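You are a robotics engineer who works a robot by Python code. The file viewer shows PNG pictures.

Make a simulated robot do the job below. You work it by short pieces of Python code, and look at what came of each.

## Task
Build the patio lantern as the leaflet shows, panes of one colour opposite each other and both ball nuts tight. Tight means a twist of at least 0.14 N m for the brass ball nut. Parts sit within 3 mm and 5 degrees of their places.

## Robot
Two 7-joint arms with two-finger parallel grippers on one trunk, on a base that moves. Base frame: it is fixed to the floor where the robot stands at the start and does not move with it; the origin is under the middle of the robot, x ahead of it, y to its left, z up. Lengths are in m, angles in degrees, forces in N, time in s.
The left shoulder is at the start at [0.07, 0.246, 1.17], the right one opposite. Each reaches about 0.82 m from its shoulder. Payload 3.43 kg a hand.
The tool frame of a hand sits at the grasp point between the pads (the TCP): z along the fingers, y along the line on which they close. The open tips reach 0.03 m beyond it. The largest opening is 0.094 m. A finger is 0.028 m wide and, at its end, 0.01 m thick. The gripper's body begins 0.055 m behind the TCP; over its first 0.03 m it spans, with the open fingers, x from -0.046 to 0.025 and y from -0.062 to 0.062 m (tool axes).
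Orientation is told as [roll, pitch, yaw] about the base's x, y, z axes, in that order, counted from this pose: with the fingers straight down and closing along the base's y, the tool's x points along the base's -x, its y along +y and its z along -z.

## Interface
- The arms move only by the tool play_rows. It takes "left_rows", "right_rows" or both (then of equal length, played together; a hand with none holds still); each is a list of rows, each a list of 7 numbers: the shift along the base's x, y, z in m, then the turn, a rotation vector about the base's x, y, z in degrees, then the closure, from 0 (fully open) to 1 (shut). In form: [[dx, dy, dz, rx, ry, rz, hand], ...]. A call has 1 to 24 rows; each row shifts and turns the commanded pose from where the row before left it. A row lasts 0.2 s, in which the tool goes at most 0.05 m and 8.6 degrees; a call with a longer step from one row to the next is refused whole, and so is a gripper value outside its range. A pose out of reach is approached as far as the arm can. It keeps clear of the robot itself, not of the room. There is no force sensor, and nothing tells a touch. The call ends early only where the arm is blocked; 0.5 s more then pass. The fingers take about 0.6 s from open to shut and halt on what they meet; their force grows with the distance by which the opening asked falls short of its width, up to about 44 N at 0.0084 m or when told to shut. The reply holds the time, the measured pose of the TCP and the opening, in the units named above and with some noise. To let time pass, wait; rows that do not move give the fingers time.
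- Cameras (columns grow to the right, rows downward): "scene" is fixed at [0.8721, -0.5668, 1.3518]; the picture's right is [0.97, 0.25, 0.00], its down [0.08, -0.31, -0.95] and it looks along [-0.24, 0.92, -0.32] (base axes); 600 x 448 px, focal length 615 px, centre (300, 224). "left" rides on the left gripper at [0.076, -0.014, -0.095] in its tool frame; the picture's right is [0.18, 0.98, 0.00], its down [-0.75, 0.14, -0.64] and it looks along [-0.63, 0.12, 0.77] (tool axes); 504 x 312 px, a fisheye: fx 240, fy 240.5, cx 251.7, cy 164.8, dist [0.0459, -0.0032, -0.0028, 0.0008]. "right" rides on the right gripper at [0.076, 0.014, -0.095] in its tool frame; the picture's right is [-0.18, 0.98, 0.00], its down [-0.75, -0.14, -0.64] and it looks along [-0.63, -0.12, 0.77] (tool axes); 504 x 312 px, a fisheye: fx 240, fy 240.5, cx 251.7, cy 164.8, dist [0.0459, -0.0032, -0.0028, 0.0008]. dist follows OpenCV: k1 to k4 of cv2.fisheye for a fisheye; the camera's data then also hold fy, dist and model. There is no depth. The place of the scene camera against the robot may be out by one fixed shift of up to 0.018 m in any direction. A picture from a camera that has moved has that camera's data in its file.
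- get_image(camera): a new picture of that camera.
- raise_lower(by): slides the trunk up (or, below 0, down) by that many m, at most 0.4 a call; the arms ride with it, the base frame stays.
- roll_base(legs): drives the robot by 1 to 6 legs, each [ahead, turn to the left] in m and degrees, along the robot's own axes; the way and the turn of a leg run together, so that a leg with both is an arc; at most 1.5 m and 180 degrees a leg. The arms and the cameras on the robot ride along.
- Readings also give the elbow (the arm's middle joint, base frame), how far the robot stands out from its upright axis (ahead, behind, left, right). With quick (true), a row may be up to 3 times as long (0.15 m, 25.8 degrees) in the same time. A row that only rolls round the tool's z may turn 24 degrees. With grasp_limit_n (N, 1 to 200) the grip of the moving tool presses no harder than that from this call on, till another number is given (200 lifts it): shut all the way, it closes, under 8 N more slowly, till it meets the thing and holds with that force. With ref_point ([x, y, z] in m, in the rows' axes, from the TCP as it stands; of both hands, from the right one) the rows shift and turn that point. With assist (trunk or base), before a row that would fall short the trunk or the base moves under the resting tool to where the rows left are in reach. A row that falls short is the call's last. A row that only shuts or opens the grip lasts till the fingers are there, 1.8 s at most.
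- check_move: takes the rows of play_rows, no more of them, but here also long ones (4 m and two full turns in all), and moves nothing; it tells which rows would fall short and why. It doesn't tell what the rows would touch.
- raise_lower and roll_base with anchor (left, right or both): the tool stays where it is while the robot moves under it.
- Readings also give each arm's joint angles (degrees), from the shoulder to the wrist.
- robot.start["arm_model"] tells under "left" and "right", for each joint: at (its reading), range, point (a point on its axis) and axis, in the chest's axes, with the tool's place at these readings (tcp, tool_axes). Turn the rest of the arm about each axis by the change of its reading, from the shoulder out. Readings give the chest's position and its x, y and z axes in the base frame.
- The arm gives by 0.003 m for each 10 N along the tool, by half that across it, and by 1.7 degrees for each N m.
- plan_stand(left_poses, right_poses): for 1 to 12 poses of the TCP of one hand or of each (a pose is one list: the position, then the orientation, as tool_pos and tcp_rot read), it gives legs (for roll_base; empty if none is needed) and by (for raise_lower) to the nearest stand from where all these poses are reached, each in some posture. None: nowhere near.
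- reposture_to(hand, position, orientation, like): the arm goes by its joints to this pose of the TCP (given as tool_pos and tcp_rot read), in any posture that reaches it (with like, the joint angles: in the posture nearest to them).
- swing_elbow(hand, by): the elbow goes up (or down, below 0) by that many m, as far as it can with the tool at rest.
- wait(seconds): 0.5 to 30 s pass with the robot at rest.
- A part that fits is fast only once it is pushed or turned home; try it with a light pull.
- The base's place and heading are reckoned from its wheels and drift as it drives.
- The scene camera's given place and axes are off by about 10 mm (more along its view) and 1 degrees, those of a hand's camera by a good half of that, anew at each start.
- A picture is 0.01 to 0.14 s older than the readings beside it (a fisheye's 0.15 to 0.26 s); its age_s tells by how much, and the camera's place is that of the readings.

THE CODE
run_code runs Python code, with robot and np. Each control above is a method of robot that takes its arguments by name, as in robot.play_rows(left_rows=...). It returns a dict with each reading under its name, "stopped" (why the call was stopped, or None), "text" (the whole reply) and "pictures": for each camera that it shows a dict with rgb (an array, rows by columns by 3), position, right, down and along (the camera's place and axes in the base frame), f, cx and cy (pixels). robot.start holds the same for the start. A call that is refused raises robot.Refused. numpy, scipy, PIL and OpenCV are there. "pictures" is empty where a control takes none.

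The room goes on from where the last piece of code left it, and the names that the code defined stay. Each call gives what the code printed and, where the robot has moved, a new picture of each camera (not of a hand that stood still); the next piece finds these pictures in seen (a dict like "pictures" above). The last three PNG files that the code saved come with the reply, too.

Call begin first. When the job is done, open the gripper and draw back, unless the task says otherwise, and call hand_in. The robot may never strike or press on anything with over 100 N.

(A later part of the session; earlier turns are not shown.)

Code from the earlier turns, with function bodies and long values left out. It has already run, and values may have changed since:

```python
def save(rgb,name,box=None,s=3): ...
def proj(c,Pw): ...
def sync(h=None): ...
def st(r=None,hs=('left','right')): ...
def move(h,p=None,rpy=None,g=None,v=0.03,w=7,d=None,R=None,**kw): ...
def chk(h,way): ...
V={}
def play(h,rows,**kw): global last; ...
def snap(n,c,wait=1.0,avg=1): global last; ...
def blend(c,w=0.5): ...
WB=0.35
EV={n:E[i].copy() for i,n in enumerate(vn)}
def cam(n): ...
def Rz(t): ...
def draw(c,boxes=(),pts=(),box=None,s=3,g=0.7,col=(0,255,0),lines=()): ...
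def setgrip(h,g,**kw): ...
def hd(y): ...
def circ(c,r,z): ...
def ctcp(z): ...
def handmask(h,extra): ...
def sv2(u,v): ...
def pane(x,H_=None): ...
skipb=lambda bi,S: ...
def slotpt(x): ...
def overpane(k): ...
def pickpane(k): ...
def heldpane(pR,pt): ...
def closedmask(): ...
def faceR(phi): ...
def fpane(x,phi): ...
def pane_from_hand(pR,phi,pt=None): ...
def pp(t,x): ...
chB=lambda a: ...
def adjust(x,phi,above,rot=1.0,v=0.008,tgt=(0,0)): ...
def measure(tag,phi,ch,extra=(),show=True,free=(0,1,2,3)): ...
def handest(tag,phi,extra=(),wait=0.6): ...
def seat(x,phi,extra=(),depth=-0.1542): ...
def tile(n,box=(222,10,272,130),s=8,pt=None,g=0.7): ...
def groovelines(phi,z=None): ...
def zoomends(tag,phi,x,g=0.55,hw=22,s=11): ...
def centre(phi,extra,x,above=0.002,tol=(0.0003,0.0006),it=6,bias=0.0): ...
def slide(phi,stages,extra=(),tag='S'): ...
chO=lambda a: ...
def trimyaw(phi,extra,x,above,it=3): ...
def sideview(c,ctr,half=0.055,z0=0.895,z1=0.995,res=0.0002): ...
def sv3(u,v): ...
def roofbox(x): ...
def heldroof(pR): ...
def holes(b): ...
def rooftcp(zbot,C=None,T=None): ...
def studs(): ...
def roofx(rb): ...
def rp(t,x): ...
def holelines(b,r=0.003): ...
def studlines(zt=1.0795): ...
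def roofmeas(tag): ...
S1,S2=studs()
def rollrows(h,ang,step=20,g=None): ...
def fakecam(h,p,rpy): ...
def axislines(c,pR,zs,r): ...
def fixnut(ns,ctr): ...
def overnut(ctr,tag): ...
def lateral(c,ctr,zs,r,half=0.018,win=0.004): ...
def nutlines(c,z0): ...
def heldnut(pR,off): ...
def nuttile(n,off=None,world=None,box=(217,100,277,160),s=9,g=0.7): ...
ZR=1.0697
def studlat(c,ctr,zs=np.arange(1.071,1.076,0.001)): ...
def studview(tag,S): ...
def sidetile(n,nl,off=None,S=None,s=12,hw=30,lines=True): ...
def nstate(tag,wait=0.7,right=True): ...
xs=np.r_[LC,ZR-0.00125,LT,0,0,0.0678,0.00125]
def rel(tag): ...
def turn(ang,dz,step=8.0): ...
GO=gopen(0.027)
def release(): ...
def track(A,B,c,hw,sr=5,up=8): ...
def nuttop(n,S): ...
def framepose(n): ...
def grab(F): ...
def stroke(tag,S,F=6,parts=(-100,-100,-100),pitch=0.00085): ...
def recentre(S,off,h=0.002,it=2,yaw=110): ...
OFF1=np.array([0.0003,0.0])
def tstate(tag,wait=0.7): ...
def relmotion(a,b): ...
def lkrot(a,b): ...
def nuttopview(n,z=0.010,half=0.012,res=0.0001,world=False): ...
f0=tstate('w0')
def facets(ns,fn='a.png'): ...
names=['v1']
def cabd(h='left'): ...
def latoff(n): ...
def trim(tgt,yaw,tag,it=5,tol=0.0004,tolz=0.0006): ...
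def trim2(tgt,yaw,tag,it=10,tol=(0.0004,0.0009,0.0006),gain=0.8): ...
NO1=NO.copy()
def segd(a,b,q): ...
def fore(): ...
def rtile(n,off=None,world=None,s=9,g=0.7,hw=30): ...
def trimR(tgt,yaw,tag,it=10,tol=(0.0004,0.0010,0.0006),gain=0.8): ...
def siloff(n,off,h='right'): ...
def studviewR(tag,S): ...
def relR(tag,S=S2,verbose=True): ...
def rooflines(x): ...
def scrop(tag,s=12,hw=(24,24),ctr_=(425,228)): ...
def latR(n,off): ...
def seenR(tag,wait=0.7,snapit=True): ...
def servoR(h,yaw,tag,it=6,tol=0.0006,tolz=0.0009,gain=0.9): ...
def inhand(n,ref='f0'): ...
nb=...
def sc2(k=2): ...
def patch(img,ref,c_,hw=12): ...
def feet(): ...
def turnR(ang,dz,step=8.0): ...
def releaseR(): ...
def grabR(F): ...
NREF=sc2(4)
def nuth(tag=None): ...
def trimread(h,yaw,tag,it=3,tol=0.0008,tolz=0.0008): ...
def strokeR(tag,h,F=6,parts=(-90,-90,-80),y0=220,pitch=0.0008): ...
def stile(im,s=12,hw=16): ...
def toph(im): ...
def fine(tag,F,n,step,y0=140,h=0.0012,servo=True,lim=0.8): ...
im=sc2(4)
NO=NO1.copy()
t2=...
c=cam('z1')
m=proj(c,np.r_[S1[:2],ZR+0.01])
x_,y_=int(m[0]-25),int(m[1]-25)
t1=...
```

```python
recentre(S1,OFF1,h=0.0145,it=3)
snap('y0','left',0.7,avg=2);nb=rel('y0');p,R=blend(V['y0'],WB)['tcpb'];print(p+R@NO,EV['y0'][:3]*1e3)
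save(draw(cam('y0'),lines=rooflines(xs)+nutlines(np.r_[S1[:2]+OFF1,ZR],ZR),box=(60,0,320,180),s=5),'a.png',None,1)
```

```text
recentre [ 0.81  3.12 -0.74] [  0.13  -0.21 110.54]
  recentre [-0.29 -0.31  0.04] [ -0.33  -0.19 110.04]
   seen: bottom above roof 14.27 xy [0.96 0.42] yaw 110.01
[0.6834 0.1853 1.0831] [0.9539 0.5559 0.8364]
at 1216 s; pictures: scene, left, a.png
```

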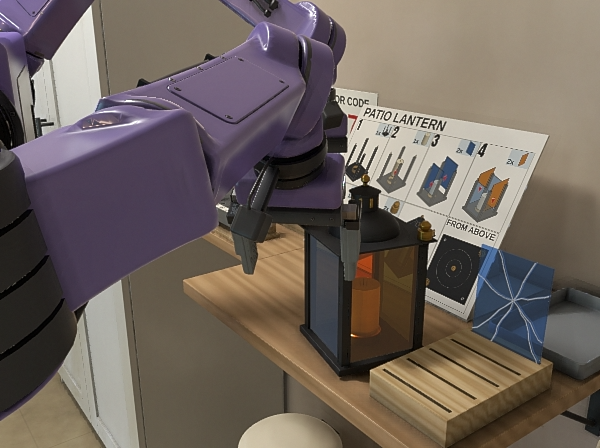

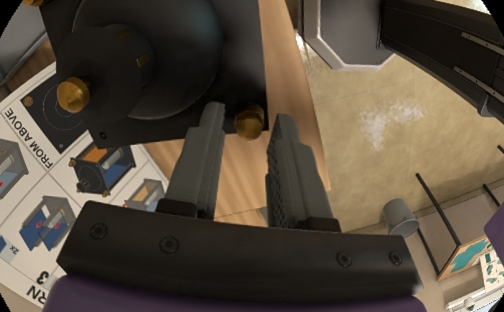

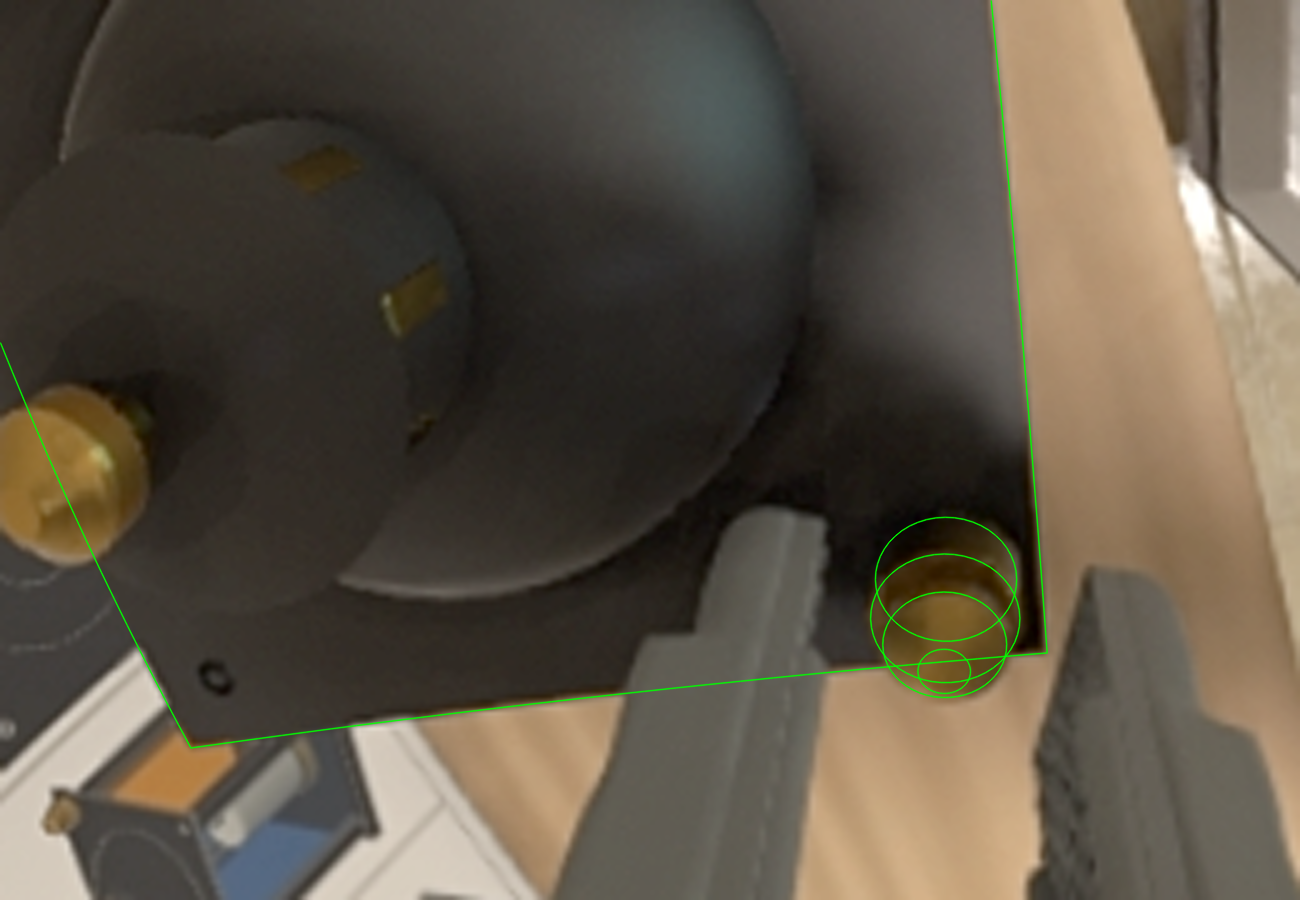

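```python
recentre(S1,OFF1,h=0.005,it=1);recentre(S1,OFF1,h=0.001,it=3)
SREF=sc2(3);f0=tstate('y1')
grab(35)
names=[]
for i in range(16):
    turn(-5,-0.00003,5);names.append('y%d'%(i+2));fy=tstate(names[-1])
    if abs(fy-f0)>0.6: print('frame turned');break
feet()
```

```text
recentre [-0.71 -0.19 -9.1 ] [ -0.31  -0.19 110.02]
  recentre [ 0.77 -0.6  -4.04] [ -0.05   0.35 109.9 ]
  recentre [-0.   -0.14  0.1 ] [ -0.1   -0.27 109.96]
y1 cmd 110.0 lag read -0.76 lag vs roof -0.04 frame [-0.36  1.15] -0.29 open 0.0267 h 0.92
grip 35 opening 0.0179
y2 cmd 105.0 lag read -0.24 lag vs roof 0.40 frame [-0.57  1.28] -0.37 open 0.0176 h 1.09
y3 cmd 100.0 lag read -0.53 lag vs roof 0.10 frame [-0.57  1.33] -0.40 open 0.0174 h 0.85
y4 cmd 95.0 lag read -0.47 lag vs roof 0.15 frame [-0.54  1.29] -0.35 open 0.0166 h 0.81
y5 cmd 90.0 lag read -0.18 lag vs roof 0.56 frame [-0.57  1.2 ] -0.34 open 0.0164 h 1.47
y6 cmd 85.0 lag read 0.17 lag vs roof 0.68 frame [-0.61  1.35] -0.42 open 0.0169 h 1.63
y7 cmd 80.0 lag read -0.41 lag vs roof 0.24 frame [-0.41  1.23] -0.34 open 0.0171 h 0.96
y8 cmd 75.0 lag read -0.13 lag vs roof 0.53 frame [-0.42  1.24] -0.37 open 0.0178 h 0.94
y9 cmd 70.0 lag read 0.03 lag vs roof 0.67 frame [ 0.36 -0.05] -0.30 open 0.0181 h 1.18
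y10 cmd 65.0 lag read -0.18 lag vs roof 0.41 frame [ 0.42 -0.34] -0.26 open 0.0181 h 1.24
y11 cmd 60.0 lag read -0.29 lag vs roof 0.29 frame [ 0.37 -0.26] -0.28 open 0.0176 h 1.36
y12 cmd 55.0 lag read -0.44 lag vs roof 0.09 frame [ 0.4  -0.37] -0.30 open 0.0174 h 1.47
y13 cmd 50.0 lag read -0.57 lag vs roof 0.00 frame [ 0.43 -0.38] -0.30 open 0.0172 h 0.83
y14 cmd 45.0 lag read -0.09 lag vs roof 0.50 frame [ 0.36 -0.34] -0.31 open 0.0169 h 2.23
y15 cmd 40.0 lag read -0.18 lag vs roof 0.47 frame [ 0.39 -0.28] -0.33 open 0.0169 h 1.88
y16 cmd 35.0 lag read 0.21 lag vs roof 0.78 frame [ 0.41 -0.33] -0.33 open 0.0170 h 0.92
y17 cmd 30.0 lag read -0.31 lag vs roof 0.29 frame [ 0.32 -0.34] -0.32 open 0.0172 h 1.16
   feet px [ 0.37  0.39 -0.01  0.03]
at 1243 s; pictures: scene, left
```

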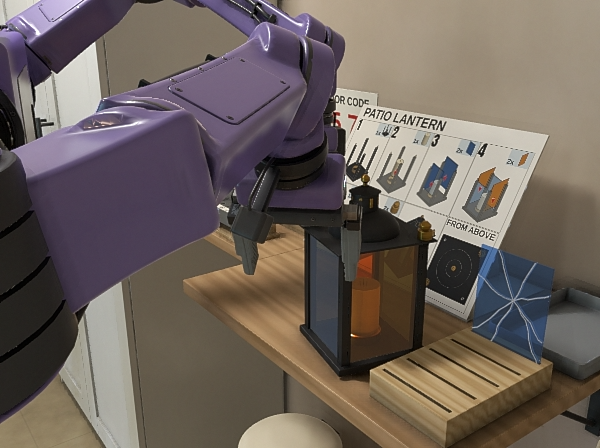

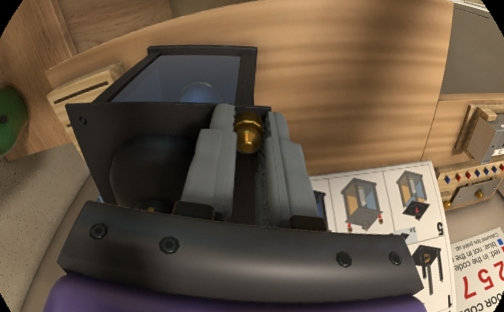

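```python
release();robot.wait(seconds=0.5)
move('left',d=[0,0,0.06],v=0.012)
move('left',[0.60,0.27,1.17],[0,0,10]);move('left',[0.56,0.33,1.12],[0,-20,-25],g=0)
setgrip('left',0,grasp_limit_n=200)
snap('F1','left',0.8,avg=3);snap('F2','right',0,avg=3);st();print(cabd())
save(np.vstack([draw(cam('F1'),box=(110,0,400,250),s=3.5,g=0.7),draw(cam('F2'),box=(60,0,350,250),s=3.5,g=0.7)]),'a.png',None,1)
```

```text
left [0.5588, 0.3314, 1.1217] [0.3, -19.8, -25.4] open 0.0935 J [125.0, 62.5, 63.3, 124.9, -52.2, -77.3, 19.6] elb [0.1814, 0.4657, 1.3181]
right [0.7219, -0.0185, 1.1149] [-0.1, -24.9, 94.8] open 0.0937 J [115.7, 86.8, 74.4, 140.7, -54.7, -83.6, 17.9] elb [0.6942, -0.4307, 1.2515]
t 1250.8 stopped None base [0.2952, -0.0549, 34.9] chest [0.2943, -0.057, 1.2386]
0.1361176524691941
at 1251 s; pictures: scene, left, a.png
```

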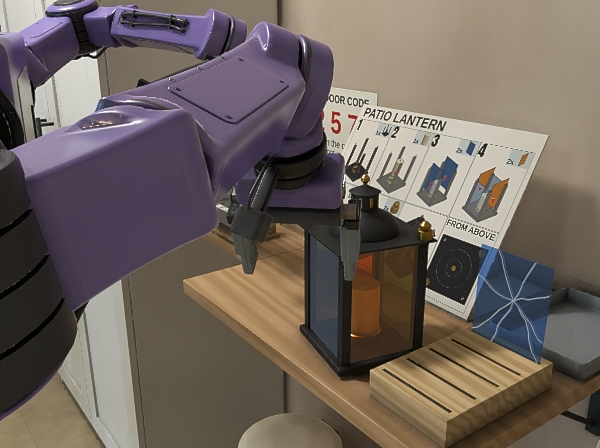

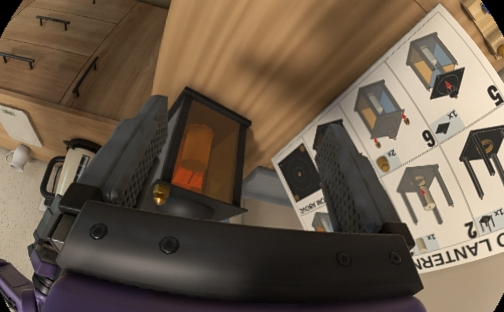

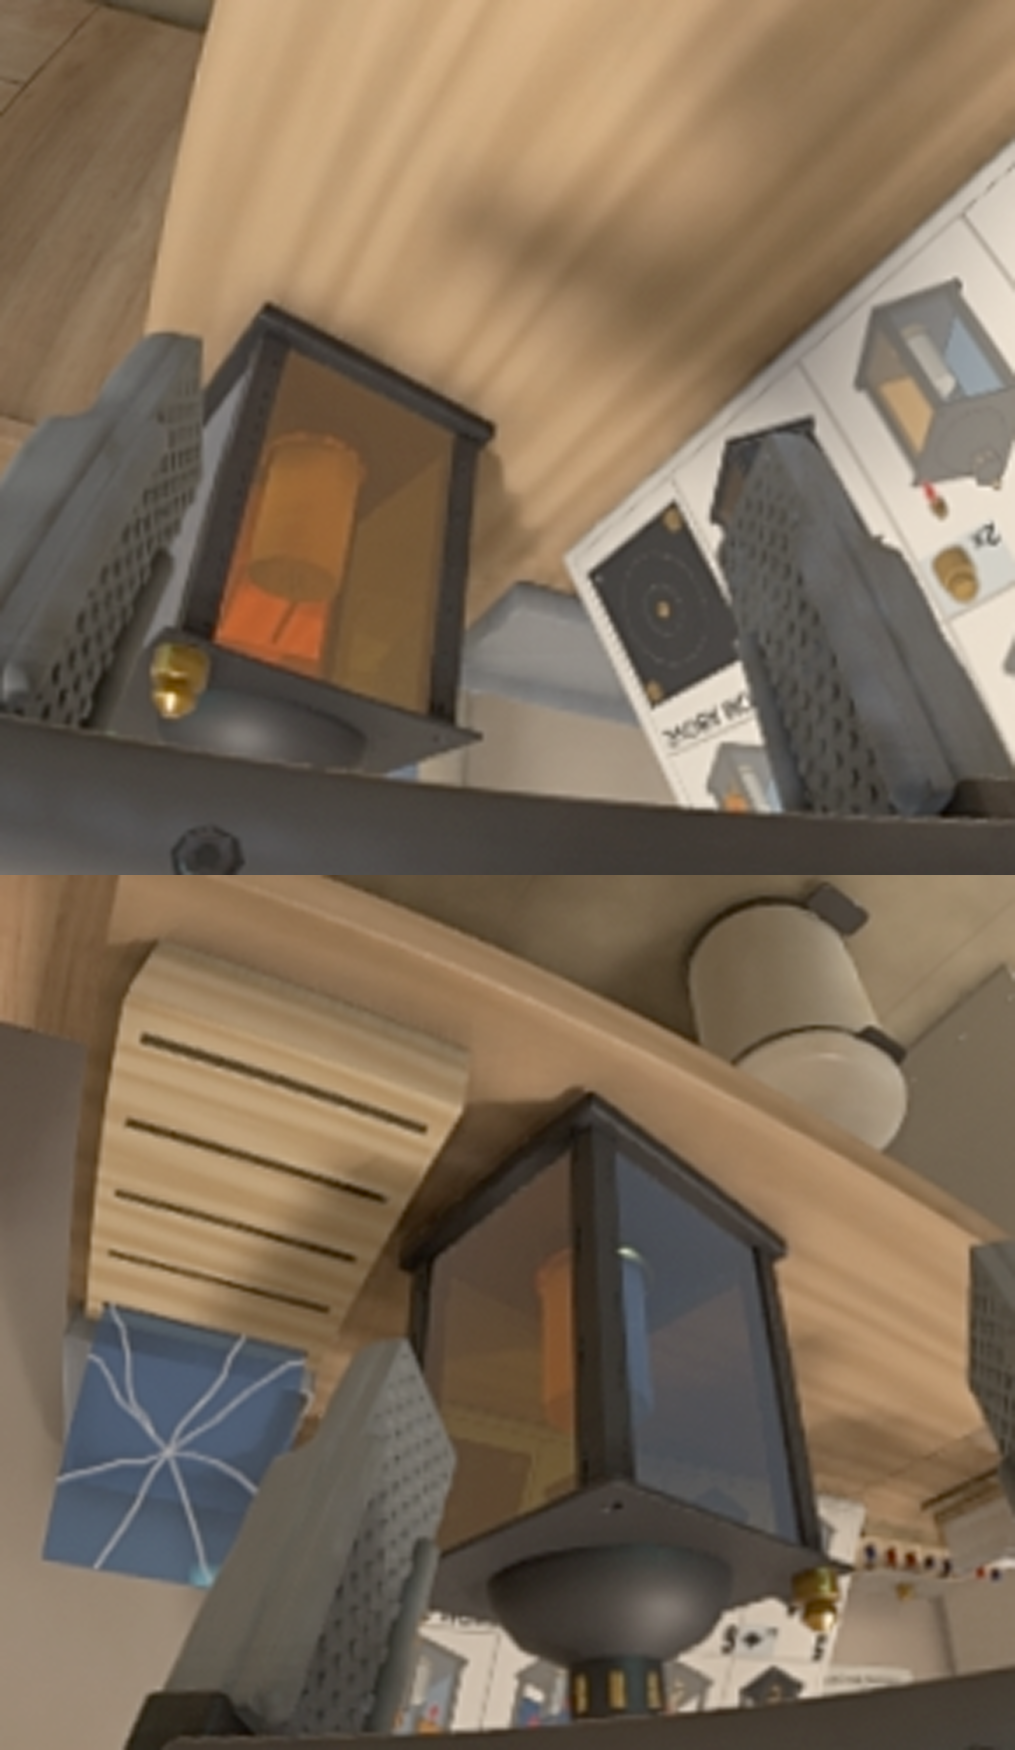

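```python
r=chk('right',[((0.70,-0.04,1.24),[0,0,90])]);r2=chk('left',[((0.53,0.36,1.24),[0,0,-5])])
if 'every row' in r['text']: move('right',[0.70,-0.04,1.24],[0,0,90],v=0.02)
if 'every row' in r2['text']: move('left',[0.53,0.36,1.24],[0,0,-5],v=0.02)
robot.wait(seconds=2);st()
im=sc2(3);save(np.clip(im,0,255).astype(np.uint8)[150:448,270:600],'a.png',None,3.5)
```

```text
every row is in reach
every row is in reach
left [0.5313, 0.3597, 1.2407] [0.4, -0.2, -5.5] open 0.0935 J [145.2, 49.8, 58.2, 109.6, -18.2, -112.4, 47.1] elb [0.2015, 0.4253, 1.3978]
right [0.7008, -0.0404, 1.2386] [-0.2, -0.1, 90.1] open 0.0937 J [135.6, 65.4, 78.5, 127.2, -10.8, -128.3, 54.3] elb [0.7239, -0.3633, 1.3388]
t 1254.8 stopped None base [0.2952, -0.0549, 34.9] chest [0.2944, -0.0573, 1.2402]
at 1257 s; pictures: scene, right, left, a.png
```

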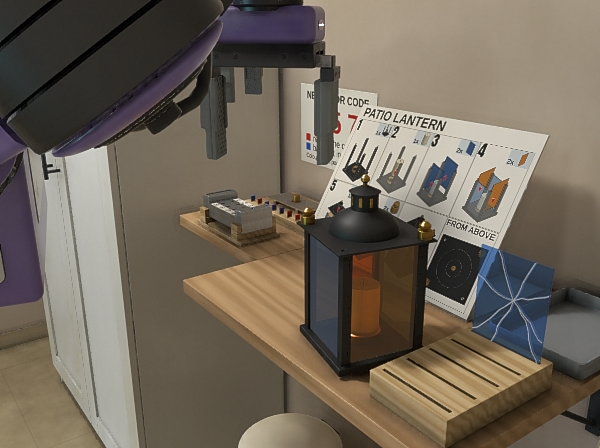

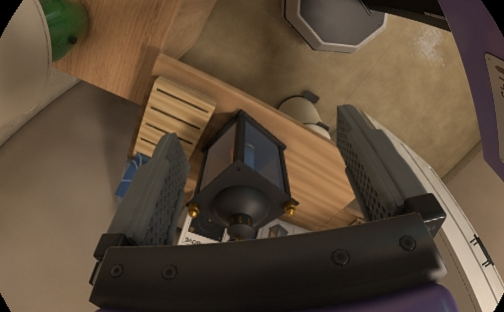

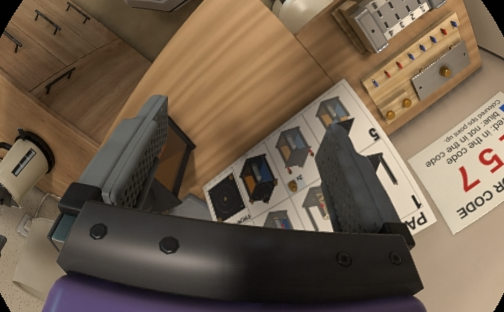

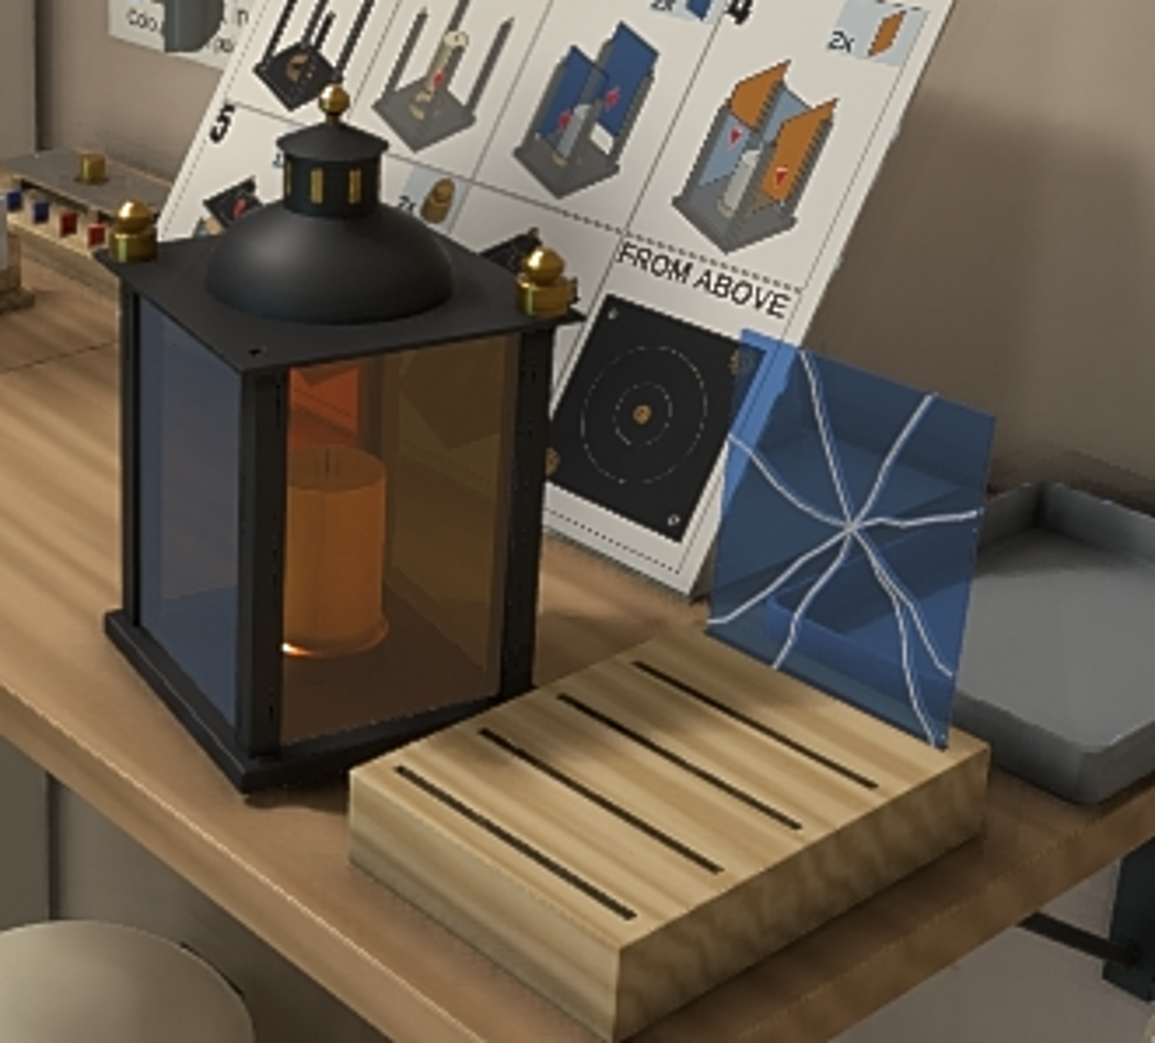

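Request:
hand_in()

```text
Handed in.
```

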